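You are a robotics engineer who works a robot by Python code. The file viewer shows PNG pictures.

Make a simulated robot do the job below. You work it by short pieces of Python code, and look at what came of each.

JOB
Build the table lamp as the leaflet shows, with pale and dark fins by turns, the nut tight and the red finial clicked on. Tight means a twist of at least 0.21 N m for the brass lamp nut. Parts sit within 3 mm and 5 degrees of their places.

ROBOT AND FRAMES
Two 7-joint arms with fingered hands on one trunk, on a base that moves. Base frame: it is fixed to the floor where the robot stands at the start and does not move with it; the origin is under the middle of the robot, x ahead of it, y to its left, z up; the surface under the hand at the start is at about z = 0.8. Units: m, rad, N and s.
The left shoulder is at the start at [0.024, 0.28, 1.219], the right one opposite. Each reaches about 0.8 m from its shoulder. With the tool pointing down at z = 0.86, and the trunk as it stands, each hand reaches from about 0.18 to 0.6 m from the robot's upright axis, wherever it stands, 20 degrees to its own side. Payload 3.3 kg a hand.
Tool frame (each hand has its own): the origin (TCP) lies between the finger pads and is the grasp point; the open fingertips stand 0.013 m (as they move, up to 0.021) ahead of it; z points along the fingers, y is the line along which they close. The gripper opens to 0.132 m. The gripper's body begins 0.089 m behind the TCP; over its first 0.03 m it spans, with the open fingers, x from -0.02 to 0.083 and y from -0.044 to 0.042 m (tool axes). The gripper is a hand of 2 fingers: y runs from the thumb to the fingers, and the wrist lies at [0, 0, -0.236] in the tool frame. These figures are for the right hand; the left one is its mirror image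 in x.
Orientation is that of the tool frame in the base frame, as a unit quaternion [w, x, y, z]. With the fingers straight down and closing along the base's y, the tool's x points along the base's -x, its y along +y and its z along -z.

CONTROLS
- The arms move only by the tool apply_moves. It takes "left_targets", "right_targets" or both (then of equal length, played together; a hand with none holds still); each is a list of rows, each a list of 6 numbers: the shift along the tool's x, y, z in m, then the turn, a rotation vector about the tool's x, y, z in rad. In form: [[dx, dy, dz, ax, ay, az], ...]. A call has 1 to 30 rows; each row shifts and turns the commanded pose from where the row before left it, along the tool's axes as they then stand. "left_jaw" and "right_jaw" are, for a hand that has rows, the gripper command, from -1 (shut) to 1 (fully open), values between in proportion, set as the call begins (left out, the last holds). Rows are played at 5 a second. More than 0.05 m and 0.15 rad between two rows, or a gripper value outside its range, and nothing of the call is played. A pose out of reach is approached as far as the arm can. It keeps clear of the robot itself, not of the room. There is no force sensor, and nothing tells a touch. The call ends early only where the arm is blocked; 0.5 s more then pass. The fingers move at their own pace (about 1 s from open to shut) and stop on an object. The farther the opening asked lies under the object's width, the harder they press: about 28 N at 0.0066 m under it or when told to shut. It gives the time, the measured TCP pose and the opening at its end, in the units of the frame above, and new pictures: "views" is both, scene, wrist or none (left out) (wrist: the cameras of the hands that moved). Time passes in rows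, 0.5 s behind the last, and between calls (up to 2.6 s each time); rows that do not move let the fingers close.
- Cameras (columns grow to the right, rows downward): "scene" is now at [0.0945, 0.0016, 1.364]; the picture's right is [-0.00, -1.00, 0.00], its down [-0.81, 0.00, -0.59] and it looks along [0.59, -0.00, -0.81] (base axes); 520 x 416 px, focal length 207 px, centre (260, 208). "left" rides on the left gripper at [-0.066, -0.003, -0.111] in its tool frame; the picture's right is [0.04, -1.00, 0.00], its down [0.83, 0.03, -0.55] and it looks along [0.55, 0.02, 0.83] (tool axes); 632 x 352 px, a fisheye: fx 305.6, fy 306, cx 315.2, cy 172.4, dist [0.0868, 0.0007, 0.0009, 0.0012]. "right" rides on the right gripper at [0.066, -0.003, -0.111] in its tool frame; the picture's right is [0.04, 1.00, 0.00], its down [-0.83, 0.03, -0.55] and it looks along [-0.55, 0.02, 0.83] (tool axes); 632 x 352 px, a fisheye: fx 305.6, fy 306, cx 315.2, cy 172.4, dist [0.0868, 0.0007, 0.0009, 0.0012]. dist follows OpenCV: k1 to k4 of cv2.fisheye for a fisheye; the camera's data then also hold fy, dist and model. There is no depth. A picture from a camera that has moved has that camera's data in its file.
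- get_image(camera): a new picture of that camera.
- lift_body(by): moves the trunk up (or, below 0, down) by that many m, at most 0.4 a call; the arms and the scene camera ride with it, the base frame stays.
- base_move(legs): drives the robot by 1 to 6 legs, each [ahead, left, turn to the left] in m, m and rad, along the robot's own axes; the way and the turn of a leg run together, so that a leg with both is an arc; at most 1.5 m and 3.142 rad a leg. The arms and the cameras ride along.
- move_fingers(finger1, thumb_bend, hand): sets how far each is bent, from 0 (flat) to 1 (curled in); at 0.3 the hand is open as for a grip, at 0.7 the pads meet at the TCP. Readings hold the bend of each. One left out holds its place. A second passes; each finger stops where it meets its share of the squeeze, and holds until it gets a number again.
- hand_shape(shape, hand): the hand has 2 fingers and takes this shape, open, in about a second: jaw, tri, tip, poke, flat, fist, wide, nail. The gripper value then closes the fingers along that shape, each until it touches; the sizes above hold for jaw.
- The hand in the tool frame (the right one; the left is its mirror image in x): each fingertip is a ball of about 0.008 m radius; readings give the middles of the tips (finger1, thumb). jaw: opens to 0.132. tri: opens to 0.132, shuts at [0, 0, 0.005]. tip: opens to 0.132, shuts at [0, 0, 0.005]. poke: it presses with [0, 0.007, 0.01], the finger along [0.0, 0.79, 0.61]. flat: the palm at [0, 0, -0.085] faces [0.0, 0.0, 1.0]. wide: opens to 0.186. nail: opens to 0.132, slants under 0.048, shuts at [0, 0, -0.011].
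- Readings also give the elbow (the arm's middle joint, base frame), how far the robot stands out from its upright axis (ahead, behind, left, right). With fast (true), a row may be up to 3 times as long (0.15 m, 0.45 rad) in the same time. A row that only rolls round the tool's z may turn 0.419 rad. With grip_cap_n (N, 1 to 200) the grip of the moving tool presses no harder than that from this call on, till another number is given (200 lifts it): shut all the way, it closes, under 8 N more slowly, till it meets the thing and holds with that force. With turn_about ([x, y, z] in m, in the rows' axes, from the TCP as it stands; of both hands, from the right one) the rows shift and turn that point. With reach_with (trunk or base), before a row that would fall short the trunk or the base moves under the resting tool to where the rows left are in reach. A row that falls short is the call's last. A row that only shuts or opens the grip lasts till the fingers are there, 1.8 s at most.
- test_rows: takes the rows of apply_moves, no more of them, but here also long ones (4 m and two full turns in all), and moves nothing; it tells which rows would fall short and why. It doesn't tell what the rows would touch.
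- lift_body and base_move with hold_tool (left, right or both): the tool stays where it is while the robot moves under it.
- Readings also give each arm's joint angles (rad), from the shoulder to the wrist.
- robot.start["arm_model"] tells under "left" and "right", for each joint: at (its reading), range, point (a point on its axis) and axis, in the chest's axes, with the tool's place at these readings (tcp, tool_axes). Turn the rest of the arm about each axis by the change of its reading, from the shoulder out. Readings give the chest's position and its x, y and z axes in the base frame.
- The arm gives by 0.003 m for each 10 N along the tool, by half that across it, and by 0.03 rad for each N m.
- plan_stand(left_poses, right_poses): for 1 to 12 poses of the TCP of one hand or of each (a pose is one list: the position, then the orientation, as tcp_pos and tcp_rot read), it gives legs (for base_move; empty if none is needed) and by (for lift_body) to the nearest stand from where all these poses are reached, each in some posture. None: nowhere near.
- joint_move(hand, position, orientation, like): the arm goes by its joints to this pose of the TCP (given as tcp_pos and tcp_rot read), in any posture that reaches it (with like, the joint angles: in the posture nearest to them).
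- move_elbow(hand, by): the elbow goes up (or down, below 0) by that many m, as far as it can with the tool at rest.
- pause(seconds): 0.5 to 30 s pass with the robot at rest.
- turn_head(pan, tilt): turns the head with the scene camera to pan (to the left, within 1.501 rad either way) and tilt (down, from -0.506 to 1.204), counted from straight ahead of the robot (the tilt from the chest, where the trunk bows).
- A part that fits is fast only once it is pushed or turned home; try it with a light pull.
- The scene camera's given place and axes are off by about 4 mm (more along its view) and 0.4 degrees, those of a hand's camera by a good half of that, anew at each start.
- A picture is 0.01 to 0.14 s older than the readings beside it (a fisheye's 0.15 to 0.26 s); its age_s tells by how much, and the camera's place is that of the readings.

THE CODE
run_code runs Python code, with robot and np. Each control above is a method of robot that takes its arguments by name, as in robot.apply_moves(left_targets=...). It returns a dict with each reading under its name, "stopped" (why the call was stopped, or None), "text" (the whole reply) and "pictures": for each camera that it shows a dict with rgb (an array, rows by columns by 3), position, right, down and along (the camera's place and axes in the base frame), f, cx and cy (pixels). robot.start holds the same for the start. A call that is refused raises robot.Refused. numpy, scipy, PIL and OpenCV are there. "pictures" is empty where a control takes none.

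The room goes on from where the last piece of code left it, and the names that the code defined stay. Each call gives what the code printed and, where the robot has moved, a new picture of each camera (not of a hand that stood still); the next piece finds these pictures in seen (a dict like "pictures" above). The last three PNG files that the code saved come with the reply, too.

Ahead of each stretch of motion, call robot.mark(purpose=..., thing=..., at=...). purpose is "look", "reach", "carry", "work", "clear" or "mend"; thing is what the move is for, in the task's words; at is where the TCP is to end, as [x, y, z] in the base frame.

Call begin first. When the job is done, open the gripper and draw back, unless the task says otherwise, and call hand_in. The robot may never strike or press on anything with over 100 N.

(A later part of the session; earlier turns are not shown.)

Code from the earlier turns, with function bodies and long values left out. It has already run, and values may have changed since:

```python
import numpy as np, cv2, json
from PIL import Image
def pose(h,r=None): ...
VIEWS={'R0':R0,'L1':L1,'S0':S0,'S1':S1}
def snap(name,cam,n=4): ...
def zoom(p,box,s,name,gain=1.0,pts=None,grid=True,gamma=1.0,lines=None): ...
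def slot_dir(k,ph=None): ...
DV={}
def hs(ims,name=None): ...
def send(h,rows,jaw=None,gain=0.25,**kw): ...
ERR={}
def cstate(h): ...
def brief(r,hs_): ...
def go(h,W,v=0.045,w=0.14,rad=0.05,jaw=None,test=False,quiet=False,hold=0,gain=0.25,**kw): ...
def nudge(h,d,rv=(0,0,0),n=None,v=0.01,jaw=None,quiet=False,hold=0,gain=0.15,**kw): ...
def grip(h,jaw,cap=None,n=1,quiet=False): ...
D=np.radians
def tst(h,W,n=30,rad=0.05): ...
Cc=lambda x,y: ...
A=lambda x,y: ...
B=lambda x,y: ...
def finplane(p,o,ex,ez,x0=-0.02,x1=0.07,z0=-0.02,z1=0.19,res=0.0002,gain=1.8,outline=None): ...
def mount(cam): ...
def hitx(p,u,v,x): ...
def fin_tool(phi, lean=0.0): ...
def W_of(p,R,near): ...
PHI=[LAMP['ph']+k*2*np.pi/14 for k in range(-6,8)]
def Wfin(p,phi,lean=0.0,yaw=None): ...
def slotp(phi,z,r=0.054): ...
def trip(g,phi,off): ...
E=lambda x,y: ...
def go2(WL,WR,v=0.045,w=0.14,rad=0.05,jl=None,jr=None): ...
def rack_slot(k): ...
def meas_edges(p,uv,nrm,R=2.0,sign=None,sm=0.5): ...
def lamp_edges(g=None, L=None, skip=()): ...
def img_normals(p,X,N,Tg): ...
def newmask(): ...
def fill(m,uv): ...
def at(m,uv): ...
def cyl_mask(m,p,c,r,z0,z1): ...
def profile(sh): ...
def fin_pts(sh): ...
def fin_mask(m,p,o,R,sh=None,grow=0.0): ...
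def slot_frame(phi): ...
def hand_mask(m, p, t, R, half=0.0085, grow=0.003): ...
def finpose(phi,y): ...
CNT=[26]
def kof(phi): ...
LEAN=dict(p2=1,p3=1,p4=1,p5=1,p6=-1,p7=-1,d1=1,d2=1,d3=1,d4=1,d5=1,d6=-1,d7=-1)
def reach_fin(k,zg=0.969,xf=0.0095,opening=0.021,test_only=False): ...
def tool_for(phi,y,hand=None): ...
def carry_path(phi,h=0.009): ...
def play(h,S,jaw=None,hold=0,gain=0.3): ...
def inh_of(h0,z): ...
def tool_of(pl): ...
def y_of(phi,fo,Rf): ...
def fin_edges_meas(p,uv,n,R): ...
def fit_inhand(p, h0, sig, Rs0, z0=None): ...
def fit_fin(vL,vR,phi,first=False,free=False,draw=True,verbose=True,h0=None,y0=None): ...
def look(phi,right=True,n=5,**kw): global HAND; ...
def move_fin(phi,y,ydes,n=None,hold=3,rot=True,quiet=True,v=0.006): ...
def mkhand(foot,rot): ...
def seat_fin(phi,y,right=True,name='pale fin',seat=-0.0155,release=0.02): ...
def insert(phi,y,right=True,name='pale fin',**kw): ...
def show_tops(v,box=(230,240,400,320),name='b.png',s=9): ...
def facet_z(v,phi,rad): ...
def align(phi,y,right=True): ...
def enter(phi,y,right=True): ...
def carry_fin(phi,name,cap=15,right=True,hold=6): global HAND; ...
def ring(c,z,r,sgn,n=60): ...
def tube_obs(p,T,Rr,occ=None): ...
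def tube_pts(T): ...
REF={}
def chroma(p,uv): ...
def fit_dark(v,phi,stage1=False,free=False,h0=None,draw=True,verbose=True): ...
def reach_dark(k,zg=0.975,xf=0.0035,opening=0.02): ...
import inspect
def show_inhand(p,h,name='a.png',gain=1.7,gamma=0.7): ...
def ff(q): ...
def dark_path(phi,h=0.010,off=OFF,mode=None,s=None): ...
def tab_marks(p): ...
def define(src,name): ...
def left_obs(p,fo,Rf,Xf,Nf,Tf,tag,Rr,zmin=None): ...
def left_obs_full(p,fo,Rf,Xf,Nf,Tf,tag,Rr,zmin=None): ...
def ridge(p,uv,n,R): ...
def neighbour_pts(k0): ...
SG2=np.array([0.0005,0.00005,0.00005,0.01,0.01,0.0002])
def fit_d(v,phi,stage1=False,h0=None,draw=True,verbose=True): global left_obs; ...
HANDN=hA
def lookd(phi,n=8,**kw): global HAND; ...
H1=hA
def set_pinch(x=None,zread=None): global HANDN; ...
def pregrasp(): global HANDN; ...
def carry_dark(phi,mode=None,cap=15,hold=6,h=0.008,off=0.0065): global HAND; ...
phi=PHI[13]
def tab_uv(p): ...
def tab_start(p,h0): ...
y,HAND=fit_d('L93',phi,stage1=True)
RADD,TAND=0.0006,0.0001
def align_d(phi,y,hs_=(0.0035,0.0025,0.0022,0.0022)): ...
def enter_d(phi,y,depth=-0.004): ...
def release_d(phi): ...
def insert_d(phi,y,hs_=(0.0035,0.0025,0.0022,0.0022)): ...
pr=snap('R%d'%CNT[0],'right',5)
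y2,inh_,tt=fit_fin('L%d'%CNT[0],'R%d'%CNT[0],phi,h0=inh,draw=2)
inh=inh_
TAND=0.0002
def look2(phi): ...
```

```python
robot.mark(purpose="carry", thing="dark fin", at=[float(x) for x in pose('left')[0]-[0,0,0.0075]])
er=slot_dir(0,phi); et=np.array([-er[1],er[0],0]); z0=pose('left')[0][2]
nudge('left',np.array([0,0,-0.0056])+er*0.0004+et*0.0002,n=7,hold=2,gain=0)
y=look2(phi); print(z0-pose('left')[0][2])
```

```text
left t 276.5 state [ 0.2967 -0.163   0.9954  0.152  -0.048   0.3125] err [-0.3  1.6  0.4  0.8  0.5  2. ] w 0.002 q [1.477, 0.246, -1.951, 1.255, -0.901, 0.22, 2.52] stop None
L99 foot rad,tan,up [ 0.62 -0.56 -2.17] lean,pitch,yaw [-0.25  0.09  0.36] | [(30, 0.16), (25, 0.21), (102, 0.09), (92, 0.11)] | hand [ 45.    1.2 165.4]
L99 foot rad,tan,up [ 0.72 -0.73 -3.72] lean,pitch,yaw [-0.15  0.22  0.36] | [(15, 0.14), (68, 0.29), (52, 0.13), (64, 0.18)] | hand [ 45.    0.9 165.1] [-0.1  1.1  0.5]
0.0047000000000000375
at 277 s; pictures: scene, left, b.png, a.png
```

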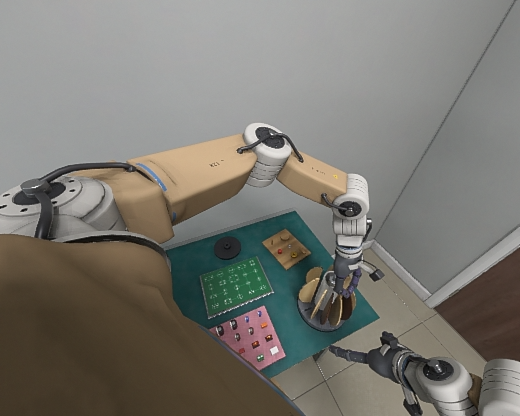

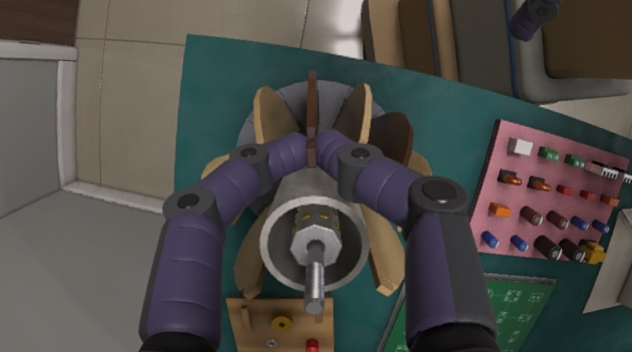

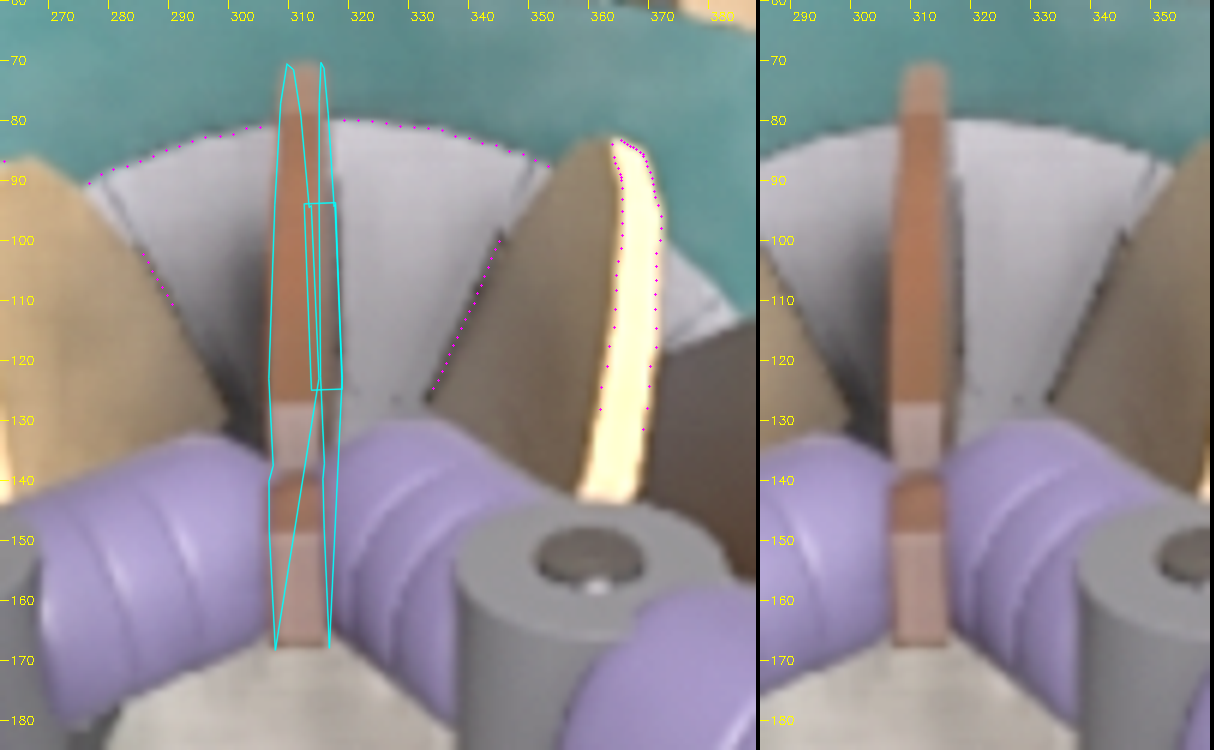

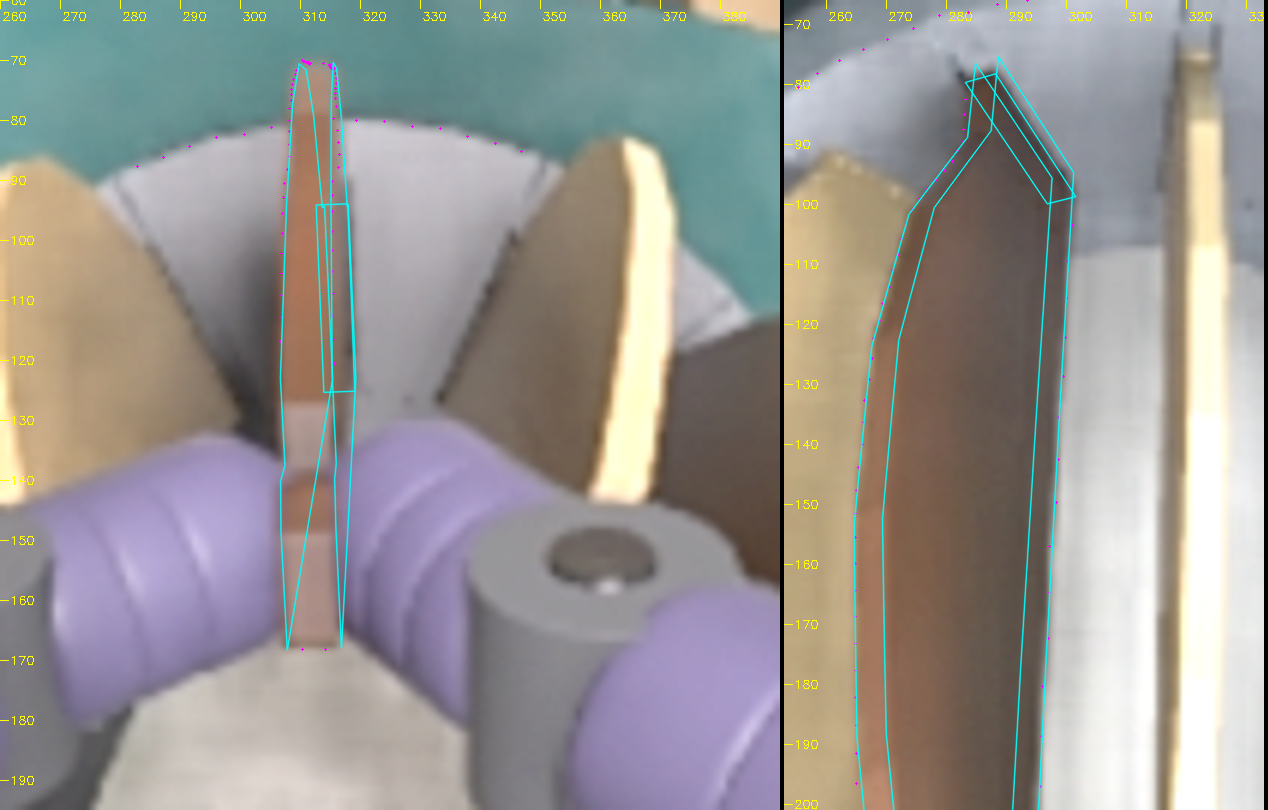

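```python
release_d(phi)
```

```text
left t 277.8 state [ 0.2969 -0.1631  0.9956  0.152  -0.05    0.3123] err [-0.1  1.5  0.6 -1.2  0.3  2.3] w 0.0083 q [1.478, 0.248, -1.951, 1.255, -0.902, 0.22, 2.52] stop None
at 278 s; pictures: scene, left, b.png, a.png
```

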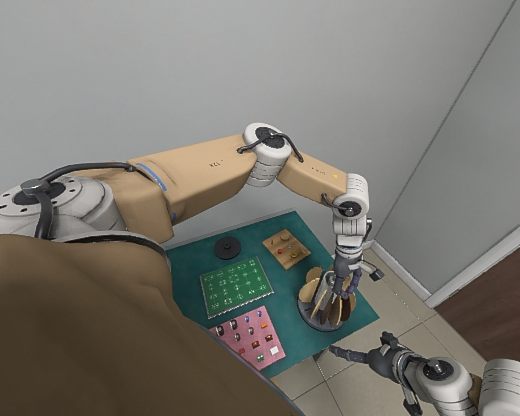

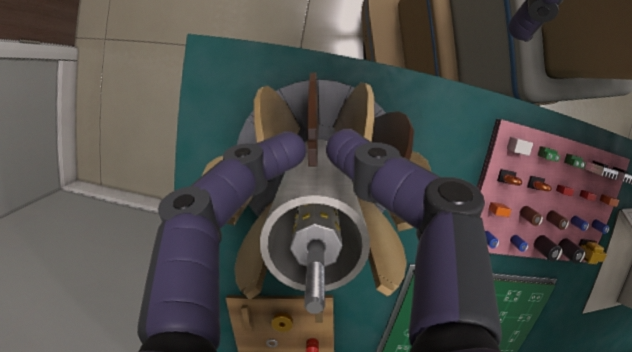

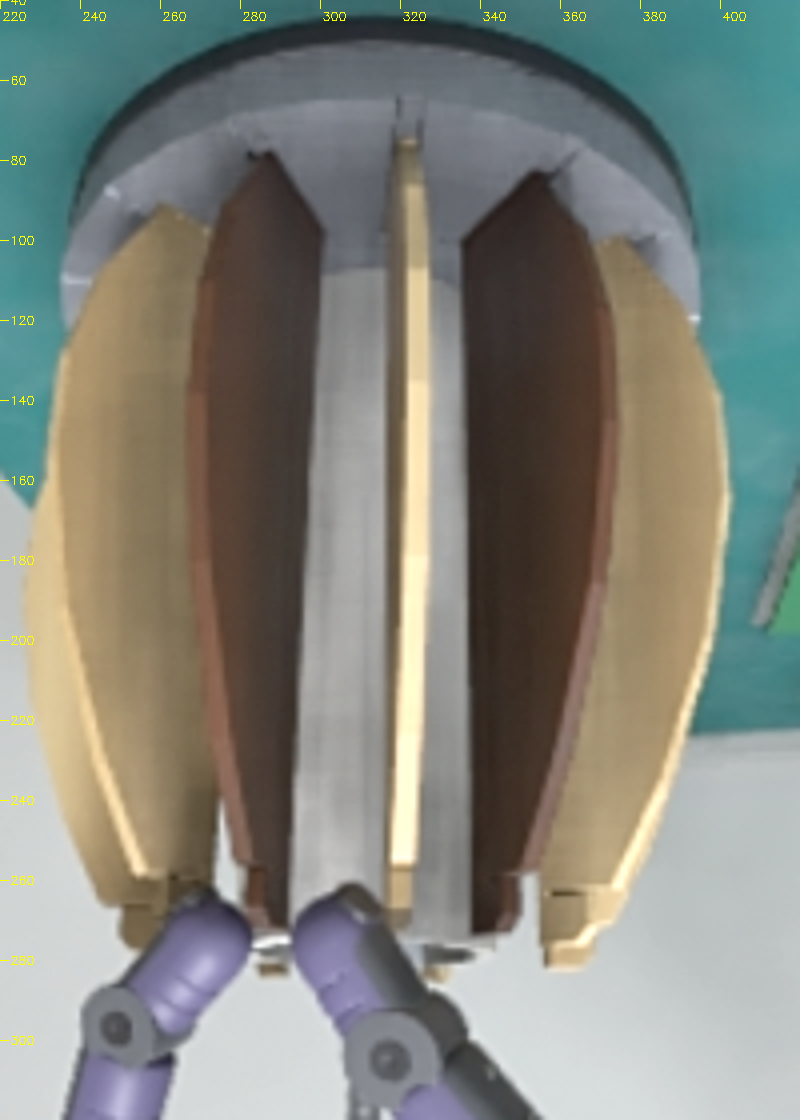

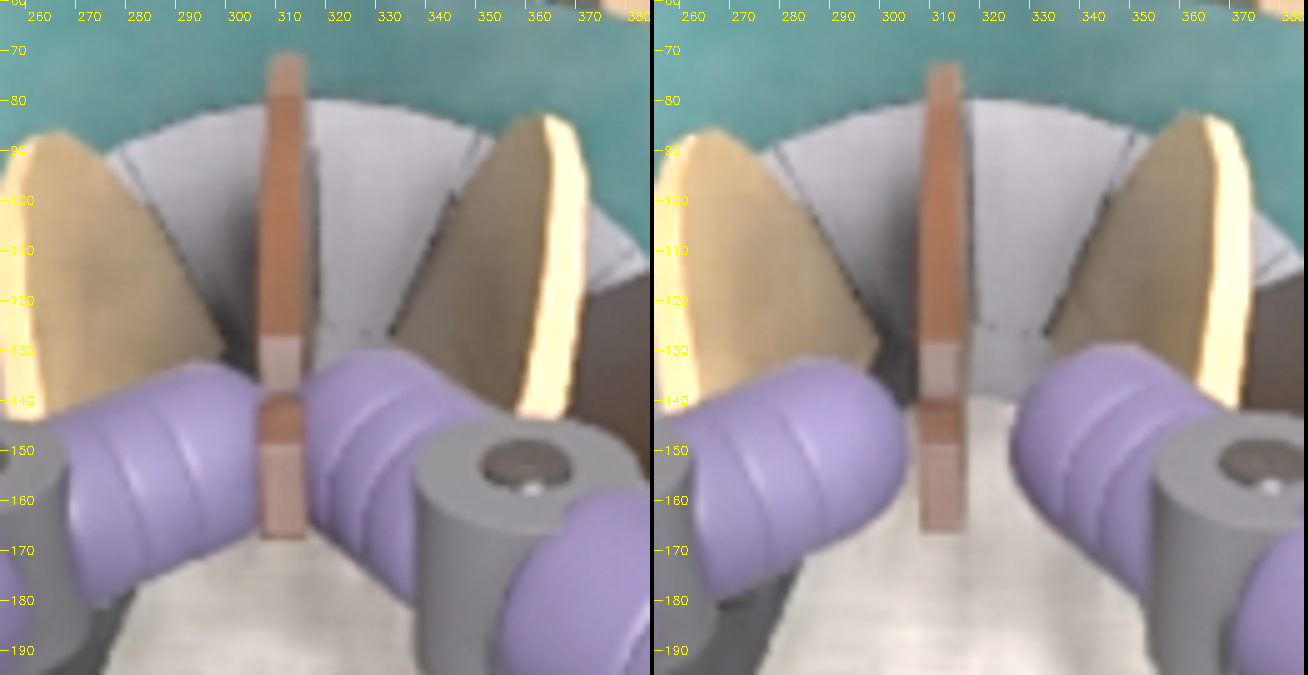

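```python
for k in ('d3','d4','d5'): LEAN[k]=2.0
ok=reach_dark('d3',zg=0.9785,xf=0.002)
tip=pregrasp(); pr=snap('Rx','right',8); zoom(pr,(220,40,420,300),4,'a.png',1.3,gamma=0.8)
```

```text
32 rows every row is in reach
left t 279.5 state [ 0.3177 -0.1564  1.0753  0.0324 -0.0148  0.2968] err [-0.5  0.7  0.8  1.1 -1.9 -1.4] w 0.0088 q [1.679, 0.325, -1.93, 1.405, -1.026, 0.337, 2.478] stop None
left t 286.9 state [ 0.7824  0.4367  0.9779 -3.2003 -0.0169 -0.3008] err [ 2.3  2.1 -0.6  0.7 -1.4 -0.6] w 0.02 q [1.567, 2.29, -2.189, 1.56, -0.686, -0.14, -2.641] stop None
tip centre in the fin frame (mm) [  7.1   1.3 166.2] rot [-0.6  0.   0.3] score 14.3
at 287 s; pictures: scene, left, b.png, a.png
```

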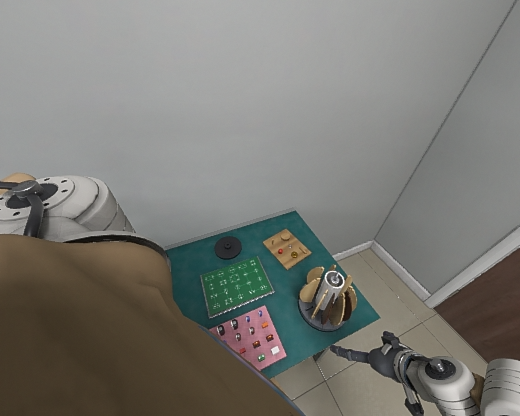

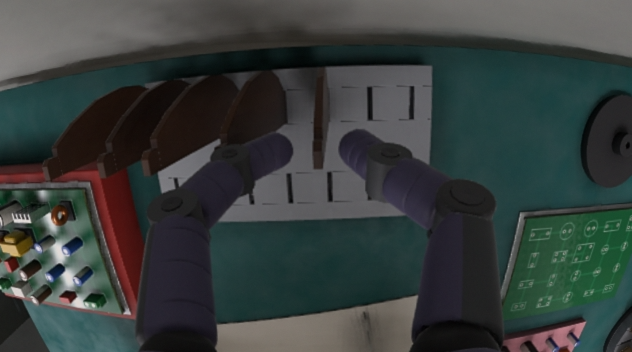

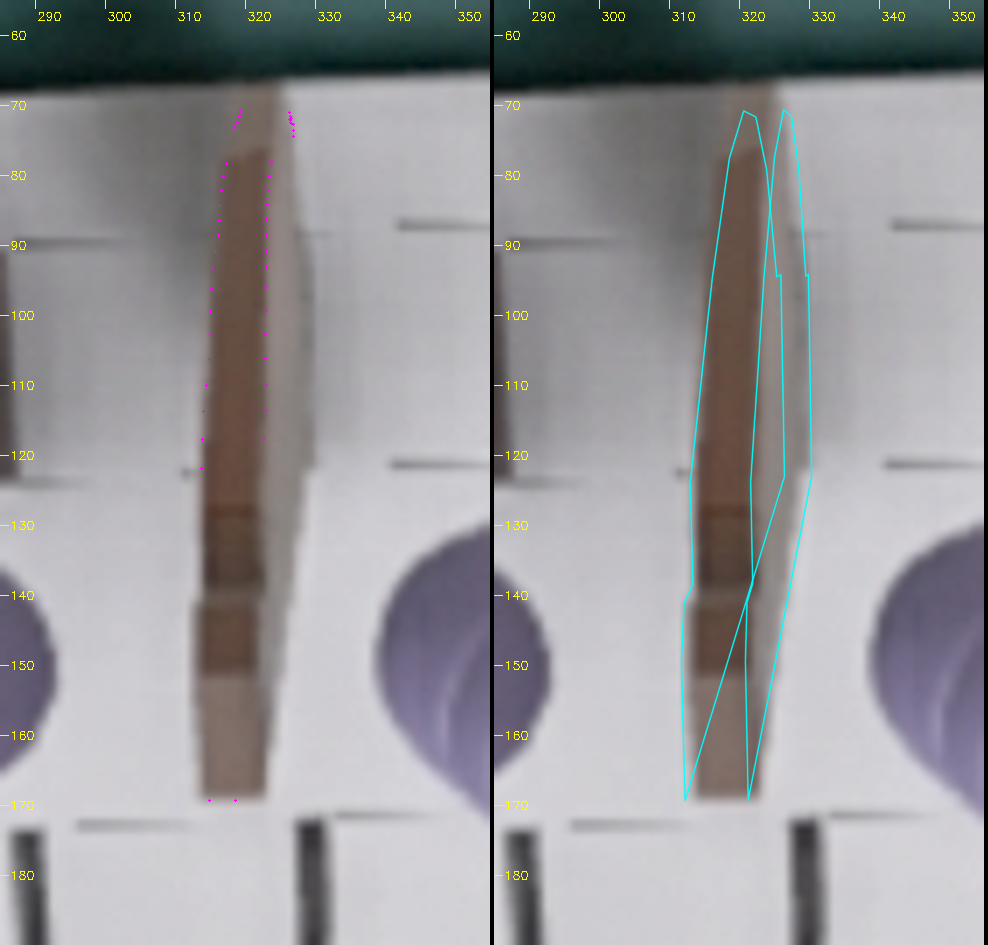

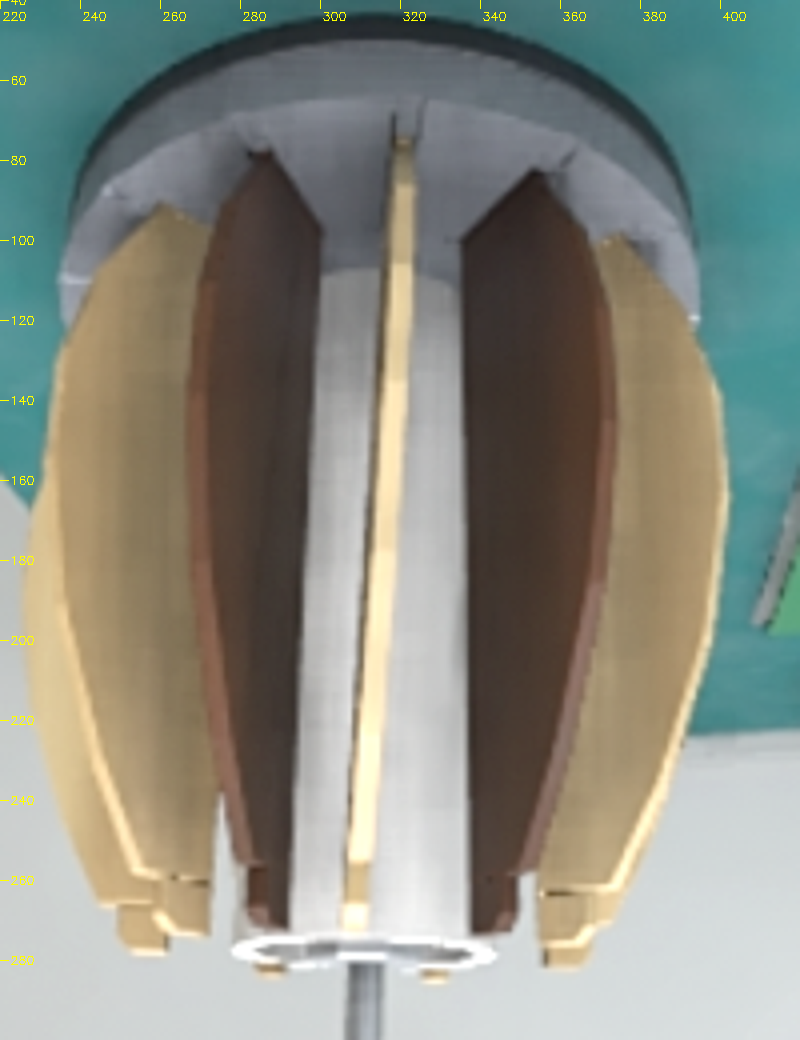

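```python
set_pinch(0.0066,0.9782)
phi=PHI[9]
ok=carry_dark(phi,'side',off=0.007)
if ok: y=lookd(phi,stage1=True)
print(list(VIEWS)[:40])
```

```text
23 rows every row is in reach
left t 296.6 state [ 0.3408 -0.11    1.0061 -1.6252  0.3203  0.0268] err [-0.1 -0.7  1.6  2.2  0.6  1.6] w 0.0011 q [1.548, -0.096, -2.258, 0.86, -1.246, 0.644, 0.637] stop None
   foot by its own outline minus by the curved edge (mm) -1.45
   junction offsets [-0.21, 0.1] tube [ 0.65 -0.16  5.85] slot pts 24 neighbour pts 108
L102 foot rad,tan,up [-0.69  7.36 15.14] lean,pitch,yaw [-0.41 -0.31  0.22] | [] | hand [ 45.1  -8.7 165.2]
['R0', 'L1', 'S0', 'S1', 'L2', 'R2', 'S2', 'L3', 'L4', 'L5', 'L6', 'L7', 'R7', 'L8', 'R8', 'L9', 'R9', 'L10', 'R10', 'L11', 'R11', 'L12', 'R12', 'L13', 'R13', 'L14', 'L15', 'L16', 'R16', 'L17', 'R17', 'L18', 'R18', 'L19', 'R19', 'L20', 'L21', 'L22', 'L23', 'R23']
at 297 s; pictures: scene, left, a.png
```

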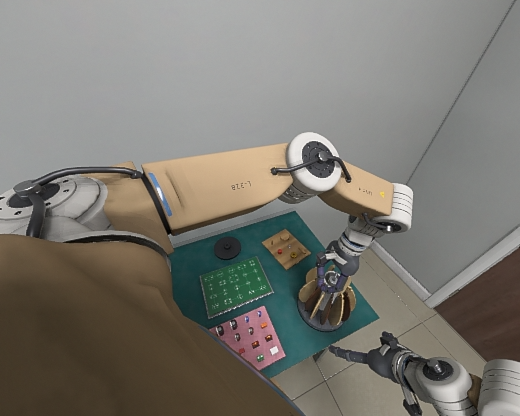

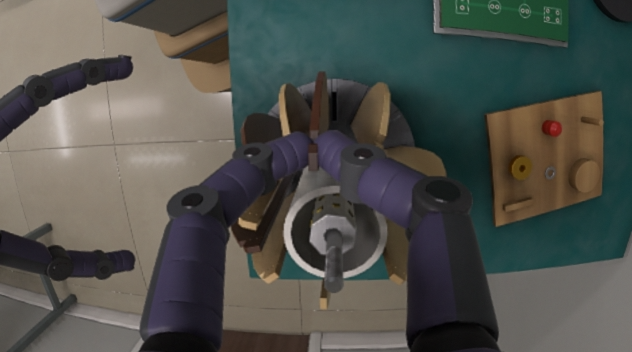

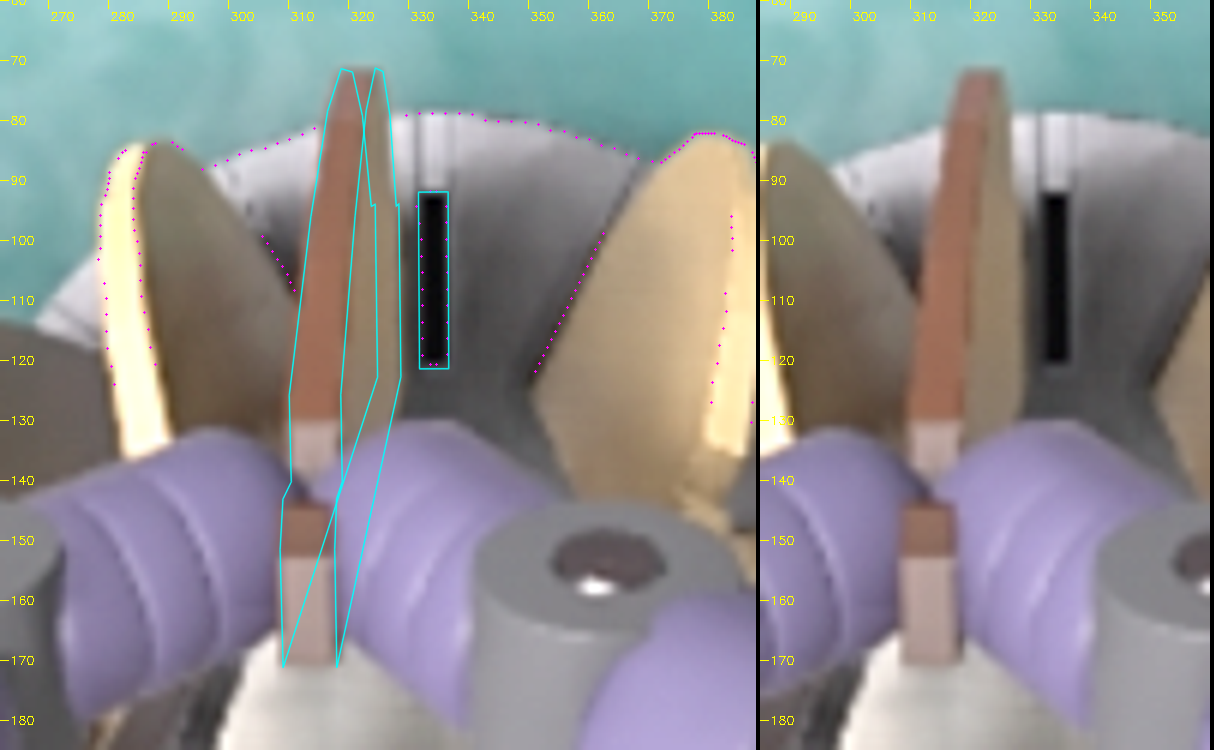

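```python
src=inspect.getsource(fit_d)
src=src.replace("x=np.zeros(9); tb=lambda x:np.r_[T0[:3]+x[6:],T0[3:]]","x=np.zeros(11); tb=lambda x:np.r_[T0[:3]+x[6:9],T0[3:]]")
src=src.replace("parts=[e(ML[0],ML)*ML[3],","parts=[(e(ML[0],ML)+np.where(TL[ok]!=-1,x[9],x[10])*1e3)*ML[3],")
src=src.replace("np.concatenate([x[:3]/0.0012,x[3:6]/0.004,x[6:]/(np.array([0.0007,0.0007,0.0004]) if stage1 else 0.00005)]+","np.concatenate([np.tile(np.r_[x[:3]/0.0011,x[3:6]/0.004,x[6:9]/(np.array([0.0007,0.0007,0.0003]) if stage1 else 0.00005),x[9]/0.0005,(x[10]-(0 if stage1 else REF['b']))/(0.0002 if stage1 else 0.00002)],25)/5]+")
src=src.replace("REF.update(T=tb(x),","REF.update(b=x[10],T=tb(x),")
define(src,'fit_d')
for v,ph_,h_ in (('L82',PHI[11],H1),('L93',PHI[13],None),('L102',phi,None)):
    y,HAND=fit_d(v,ph_,stage1=True,h0=h_); print('   ',np.round(DV[v]*1e3,1))
```

```text
foot by its own outline minus by the curved edge (mm) -0.95
   junction offsets [0.2, 0.1] tube [ 0.66  0.19 -0.1   0.57 -0.04] slot pts 13 neighbour pts 102
L82 foot rad,tan,up [-2.58  3.4   8.89] lean,pitch,yaw [-0.16  0.26  0.14] | [] | hand [ 45.8  -8.6 163.8]
    [-0.9 -0.9 -0.6 -0.4 -0.6  1.2]
   foot by its own outline minus by the curved edge (mm) -0.48
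   junction offsets [-0.3, 0.2] tube [ 0.79 -0.12 -0.    0.48 -0.02] slot pts 24 neighbour pts 98
L93 foot rad,tan,up [1.03 9.34 8.14] lean,pitch,yaw [0.51 0.22 0.47] | [] | hand [ 45.7  -3.  165.3]
    [ 0.8 -1.7 -0.7  2.2  3.1 -2.5]
   foot by its own outline minus by the curved edge (mm) -1.45
   junction offsets [-0.5, -0.3] tube [ 0.52 -0.7   0.28 -0.4   0.65] slot pts 24 neighbour pts 108
L102 foot rad,tan,up [-1.17  7.42  9.67] lean,pitch,yaw [-0.42 -0.32  0.23] | [] | hand [ 45.1  -8.7 165.2]
    [-0.4  1.1  0.3 -3.2  1.7 -1.3]
at 297 s; pictures: a.png
```

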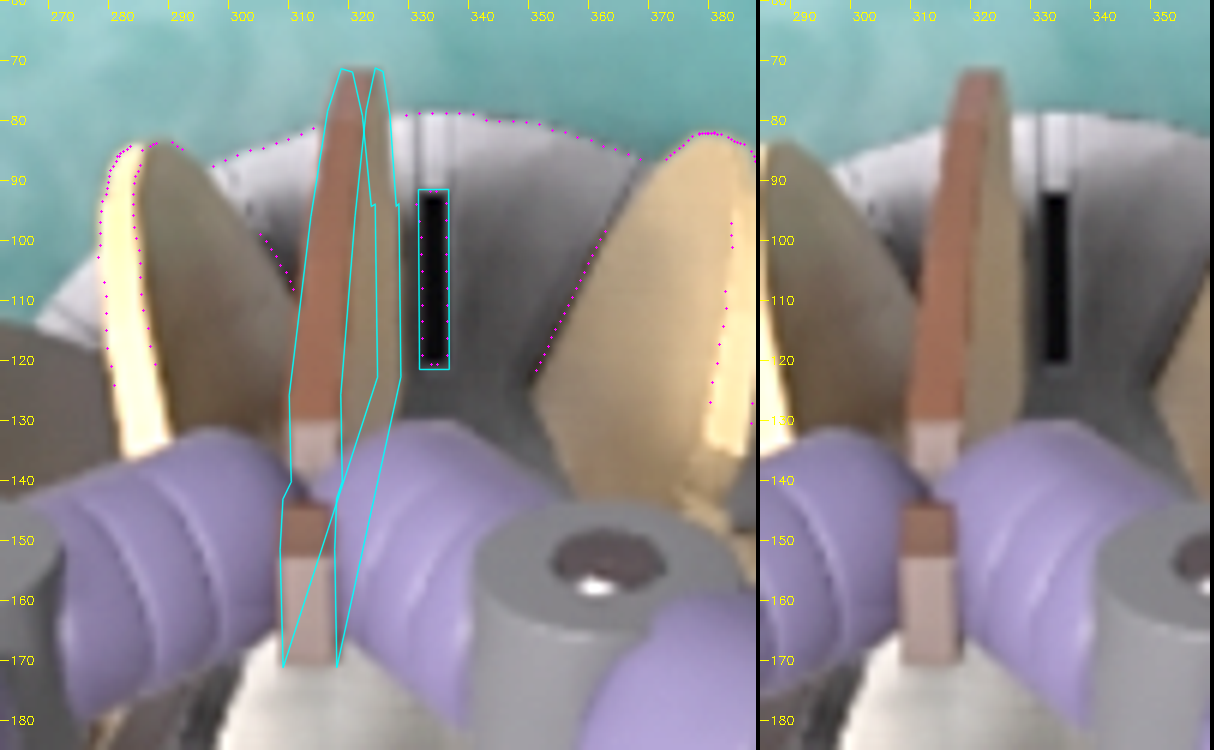

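```python
RADD,TAND=0.0006,0.0001
def align_d(phi,y,hs_=(0.0042,0.003,0.0027,0.0027),tand=None):
    tand=TAND if tand is None else tand
    for h in hs_:
        if abs(y[1]-tand)<0.00045 and abs(y[0]-RADD)<0.0007 and y[2]<0.005: return y,True
        big=y[2]>0.0055 and (abs(y[3])>D(0.9) or abs(y[5])>D(0.7) or abs(y[4]-D(0.2))>D(1.2))
        move_fin(phi,y,[RADD,tand,min(h,max(y[2],0.0025)),0,D(0.2),0],rot=big,v=0.003); y=lookd(phi)
    return y,(abs(y[1]-tand)<0.0006 and abs(y[0]-RADD)<0.0009)
def enter_d(phi,y,depth=-0.003,tand=None):
    tand=TAND if tand is None else tand; z0=pose('left')[0][2]; u0=y[2]; er=slot_dir(0,phi); et=np.array([-er[1],er[0],0])
    d=np.array([0,0,depth-y[2]])+er*0.7*(RADD-y[0])+et*0.7*(tand-y[1])
    nudge('left',d,n=int(np.ceil((y[2]-depth)/0.00085)),hold=2,gain=0,quiet=True); y=lookd(phi)
    print('   asked',round((u0-depth)*1e3,1),'sank by reading',round((z0-pose('left')[0][2])*1e3,1),'by picture',round((u0-y[2])*1e3,1))
    return y,(y[2]<depth+0.0012)
y,ok=align_d(phi,y,tand=0.0); Image.open('a.png').save('b.png')
if ok: y,ok=enter_d(phi,y,tand=0.0)
print(ok)
```

```text
L103 foot rad,tan,up [1.85 1.21 2.62] lean,pitch,yaw [-0.17 -0.25  0.34] | [(29, 0.15), (26, 0.1), (107, 0.1), (101, 0.17)] | hand [ 45.6  -7.9 165.1]
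L104 foot rad,tan,up [ 1.29 -0.69  3.14] lean,pitch,yaw [-0.45 -0.39  0.34] | [(28, 0.19), (26, 0.2), (108, 0.1), (104, 0.15)] | hand [ 45.2  -8.5 165.2]
L105 foot rad,tan,up [-0.23  0.99  2.31] lean,pitch,yaw [-0.22 -0.29  0.32] | [(28, 0.19), (26, 0.1), (107, 0.1), (105, 0.14)] | hand [ 45.5  -7.9 165.1]
L106 foot rad,tan,up [1.33 0.12 2.79] lean,pitch,yaw [-0.22 -0.35  0.36] | [(29, 0.21), (26, 0.1), (108, 0.1), (104, 0.17)] | hand [ 45.3  -8.  165.2]
L107 foot rad,tan,up [ 0.29 -0.13 -3.83] lean,pitch,yaw [-0.35 -0.16  0.32] | [(27, 0.13), (26, 0.11), (110, 0.11), (103, 0.16)] | hand [ 46.   -8.3 164.9]
   asked 5.8 sank by reading 6.4 by picture 6.6
True
at 303 s; pictures: scene, left, b.png, a.png
```

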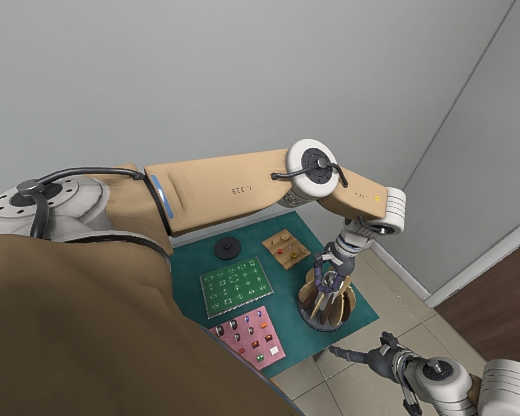

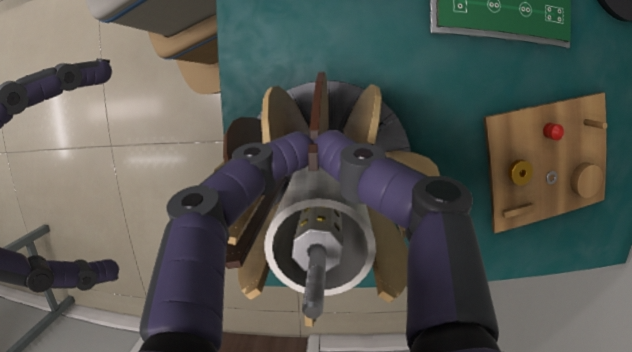

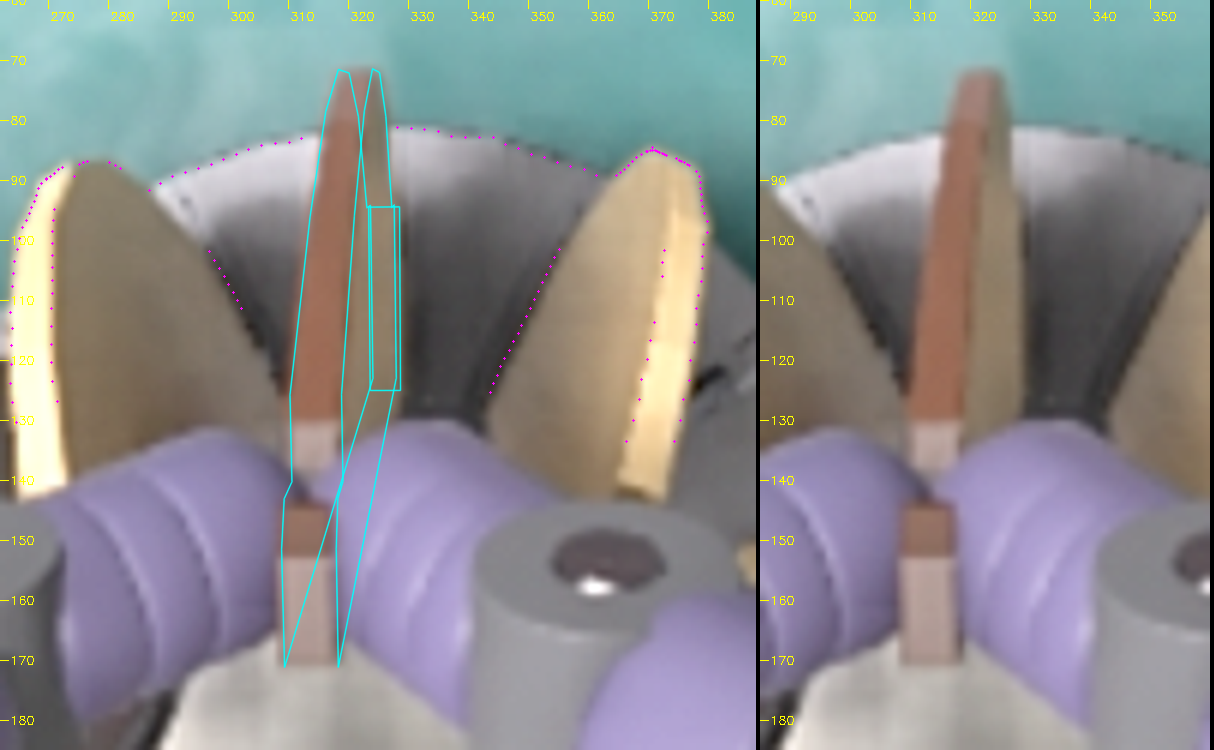

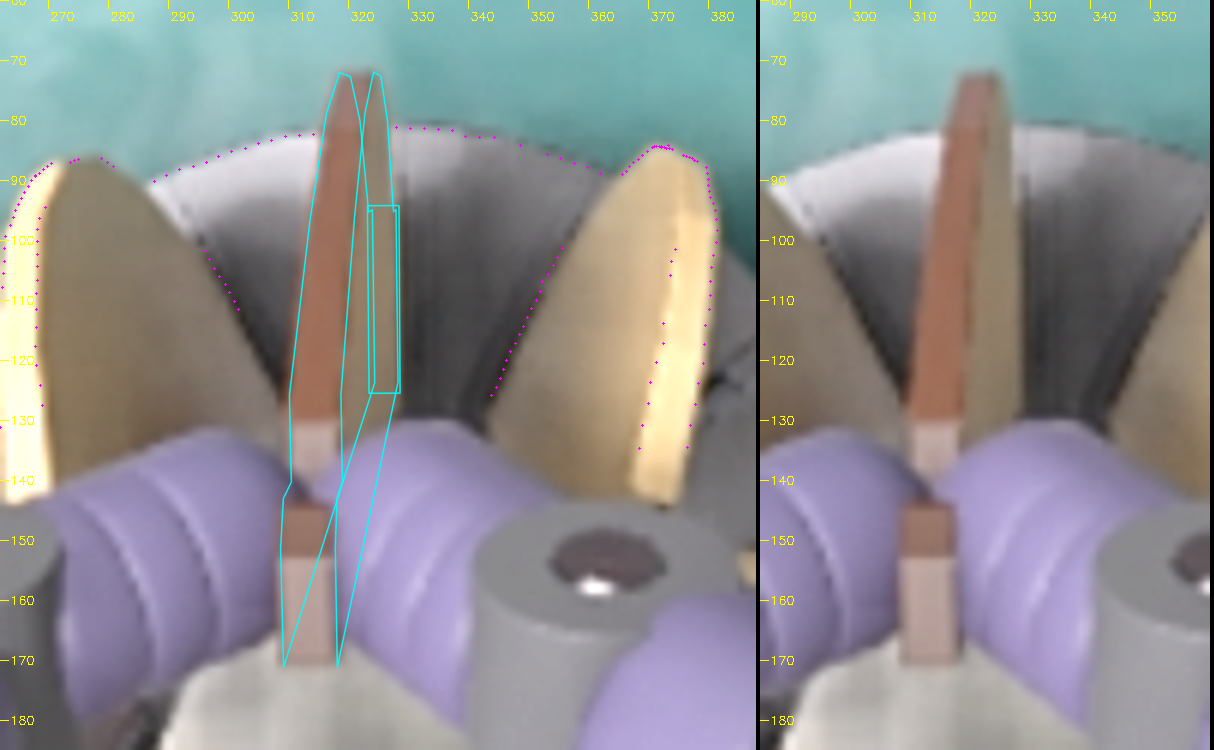

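```python
src=inspect.getsource(release_d).replace("jw(0.009)","jw(0.0085)"); define(src,'release_d')
def align_d(phi,y,hs_=(0.0045,0.0033,0.0028,0.0027),tand=None):
    tand=TAND if tand is None else tand
    for h in hs_:
        if abs(y[1]-tand)<0.0005 and abs(y[0]-RADD)<0.0008 and y[2]<0.005: return y,True
        first=y[2]>0.0055; big=first and (abs(y[3])>D(0.9) or abs(y[5])>D(0.7) or abs(y[4]-D(0.2))>D(1.2)); g=1.0 if first else 0.7
        move_fin(phi,y,[y[0]+g*(RADD-y[0]),y[1]+g*(tand-y[1]),min(h,max(y[2]-0.0005,0.0025)),0,D(0.2),0],rot=big,v=0.003 if first else 0.001); y=lookd(phi)
    return y,(abs(y[1]-tand)<0.0006 and abs(y[0]-RADD)<0.0009)
release_d(phi)
```

```text
left t 304.0 state [ 0.3488 -0.1086  0.9919 -1.6252  0.3203  0.0268] err [-0.9  1.1 -1.3  1.   0.3  0.7] w 0.0089 q [1.517, -0.096, -2.288, 0.82, -1.223, 0.651, 0.616] stop None
at 304 s; pictures: scene, left, b.png, a.png
```

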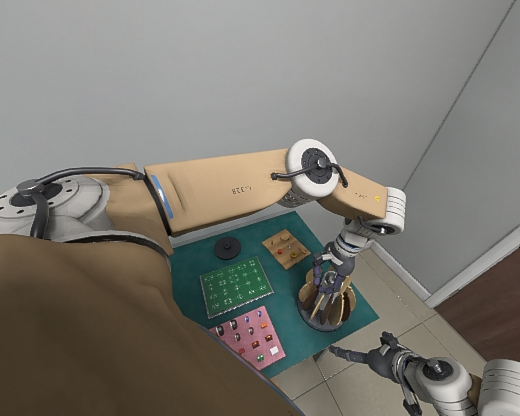

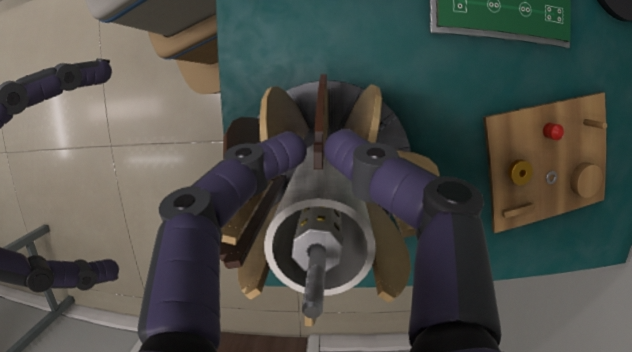

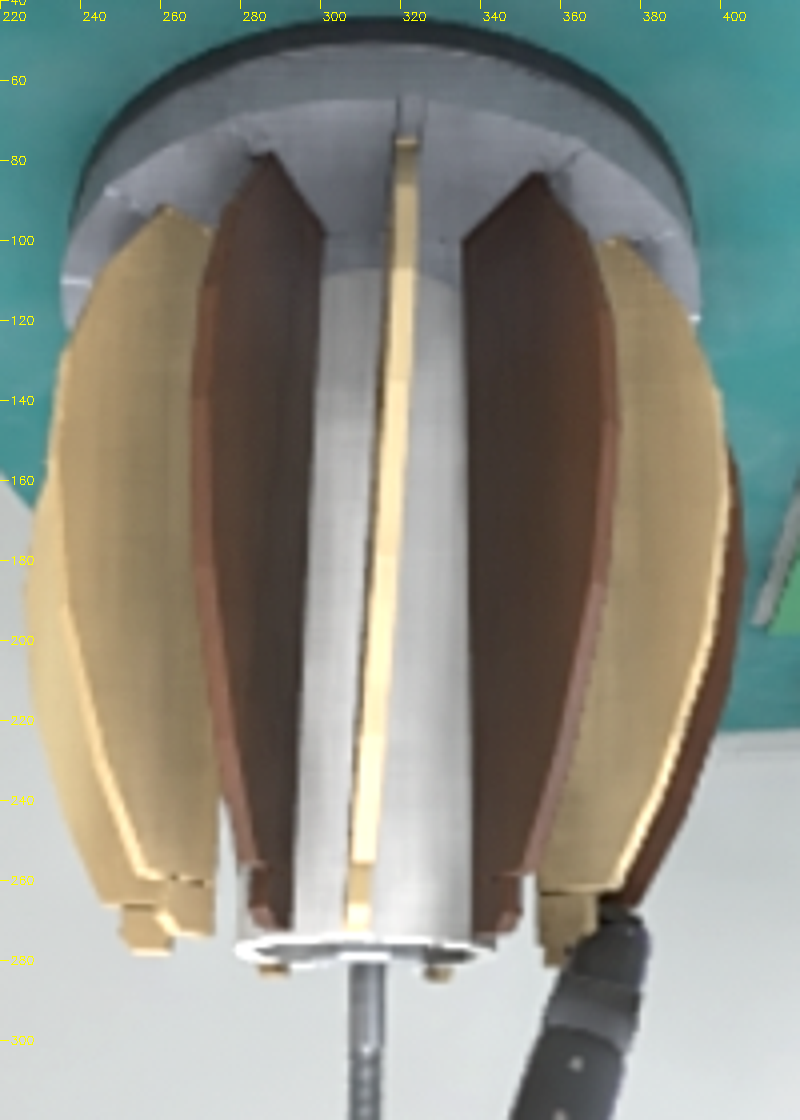

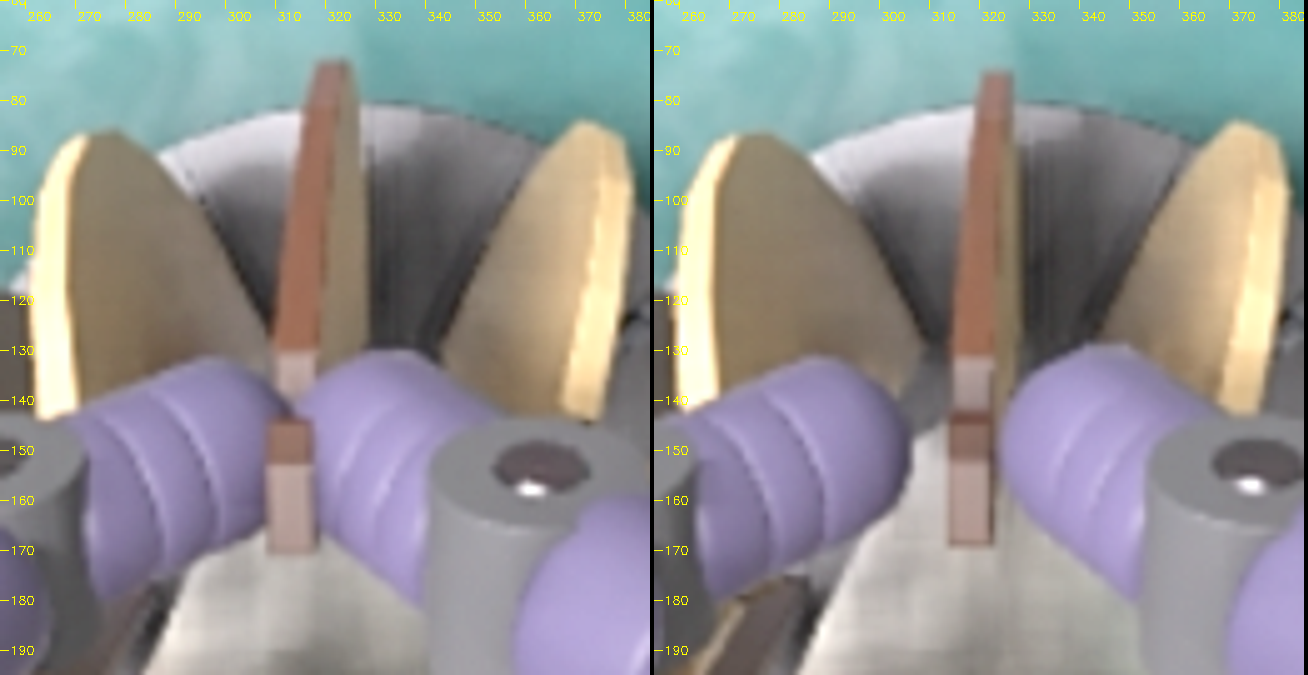

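```python
def pregrasp():
    p=VIEWS['L%d'%CNT[0]]; zr=0.5*(pose('left')[0][2]+0.9785); set_pinch(0.0066,zr); a=tab_start(p,HANDN); print('tab',np.round(tab_uv(p),1),'radial, lateral offset (mm)',np.round(a*1e3,1),'z',round(pose('left')[0][2],4))
    zoom(p,(220,40,400,220),4,'b.png',1.7,gamma=0.7); set_pinch(0.0066-a[0],zr); return a
ok=reach_dark('d4',zg=0.9785,xf=0.002)
a=pregrasp(); pr=snap('Rx','right',8); zoom(pr,(220,40,420,300),4,'a.png',1.3,gamma=0.8)
```

```text
23 rows every row is in reach
left t 305.7 state [ 0.3772 -0.1066  1.0726 -1.7327  0.3096 -0.0109] err [-1.2  1.  -2.4  3.5  2.7 -2.4] w 0.009 q [1.763, 0.031, -2.257, 1.126, -1.271, 0.67, 0.588] stop None
left t 311.4 state [ 0.781   0.4749  0.9783 -3.2002 -0.0147 -0.2967] err [-1.4  0.1 -0.2  2.8  2.8 -0.3] w 0.0202 q [1.466, 2.285, -2.26, 1.482, -0.541, -0.009, -2.658] stop None
tab [311.8 169.2] radial, lateral offset (mm) [-0.5  1.7] z 0.9783
at 311 s; pictures: scene, left, b.png, a.png
```

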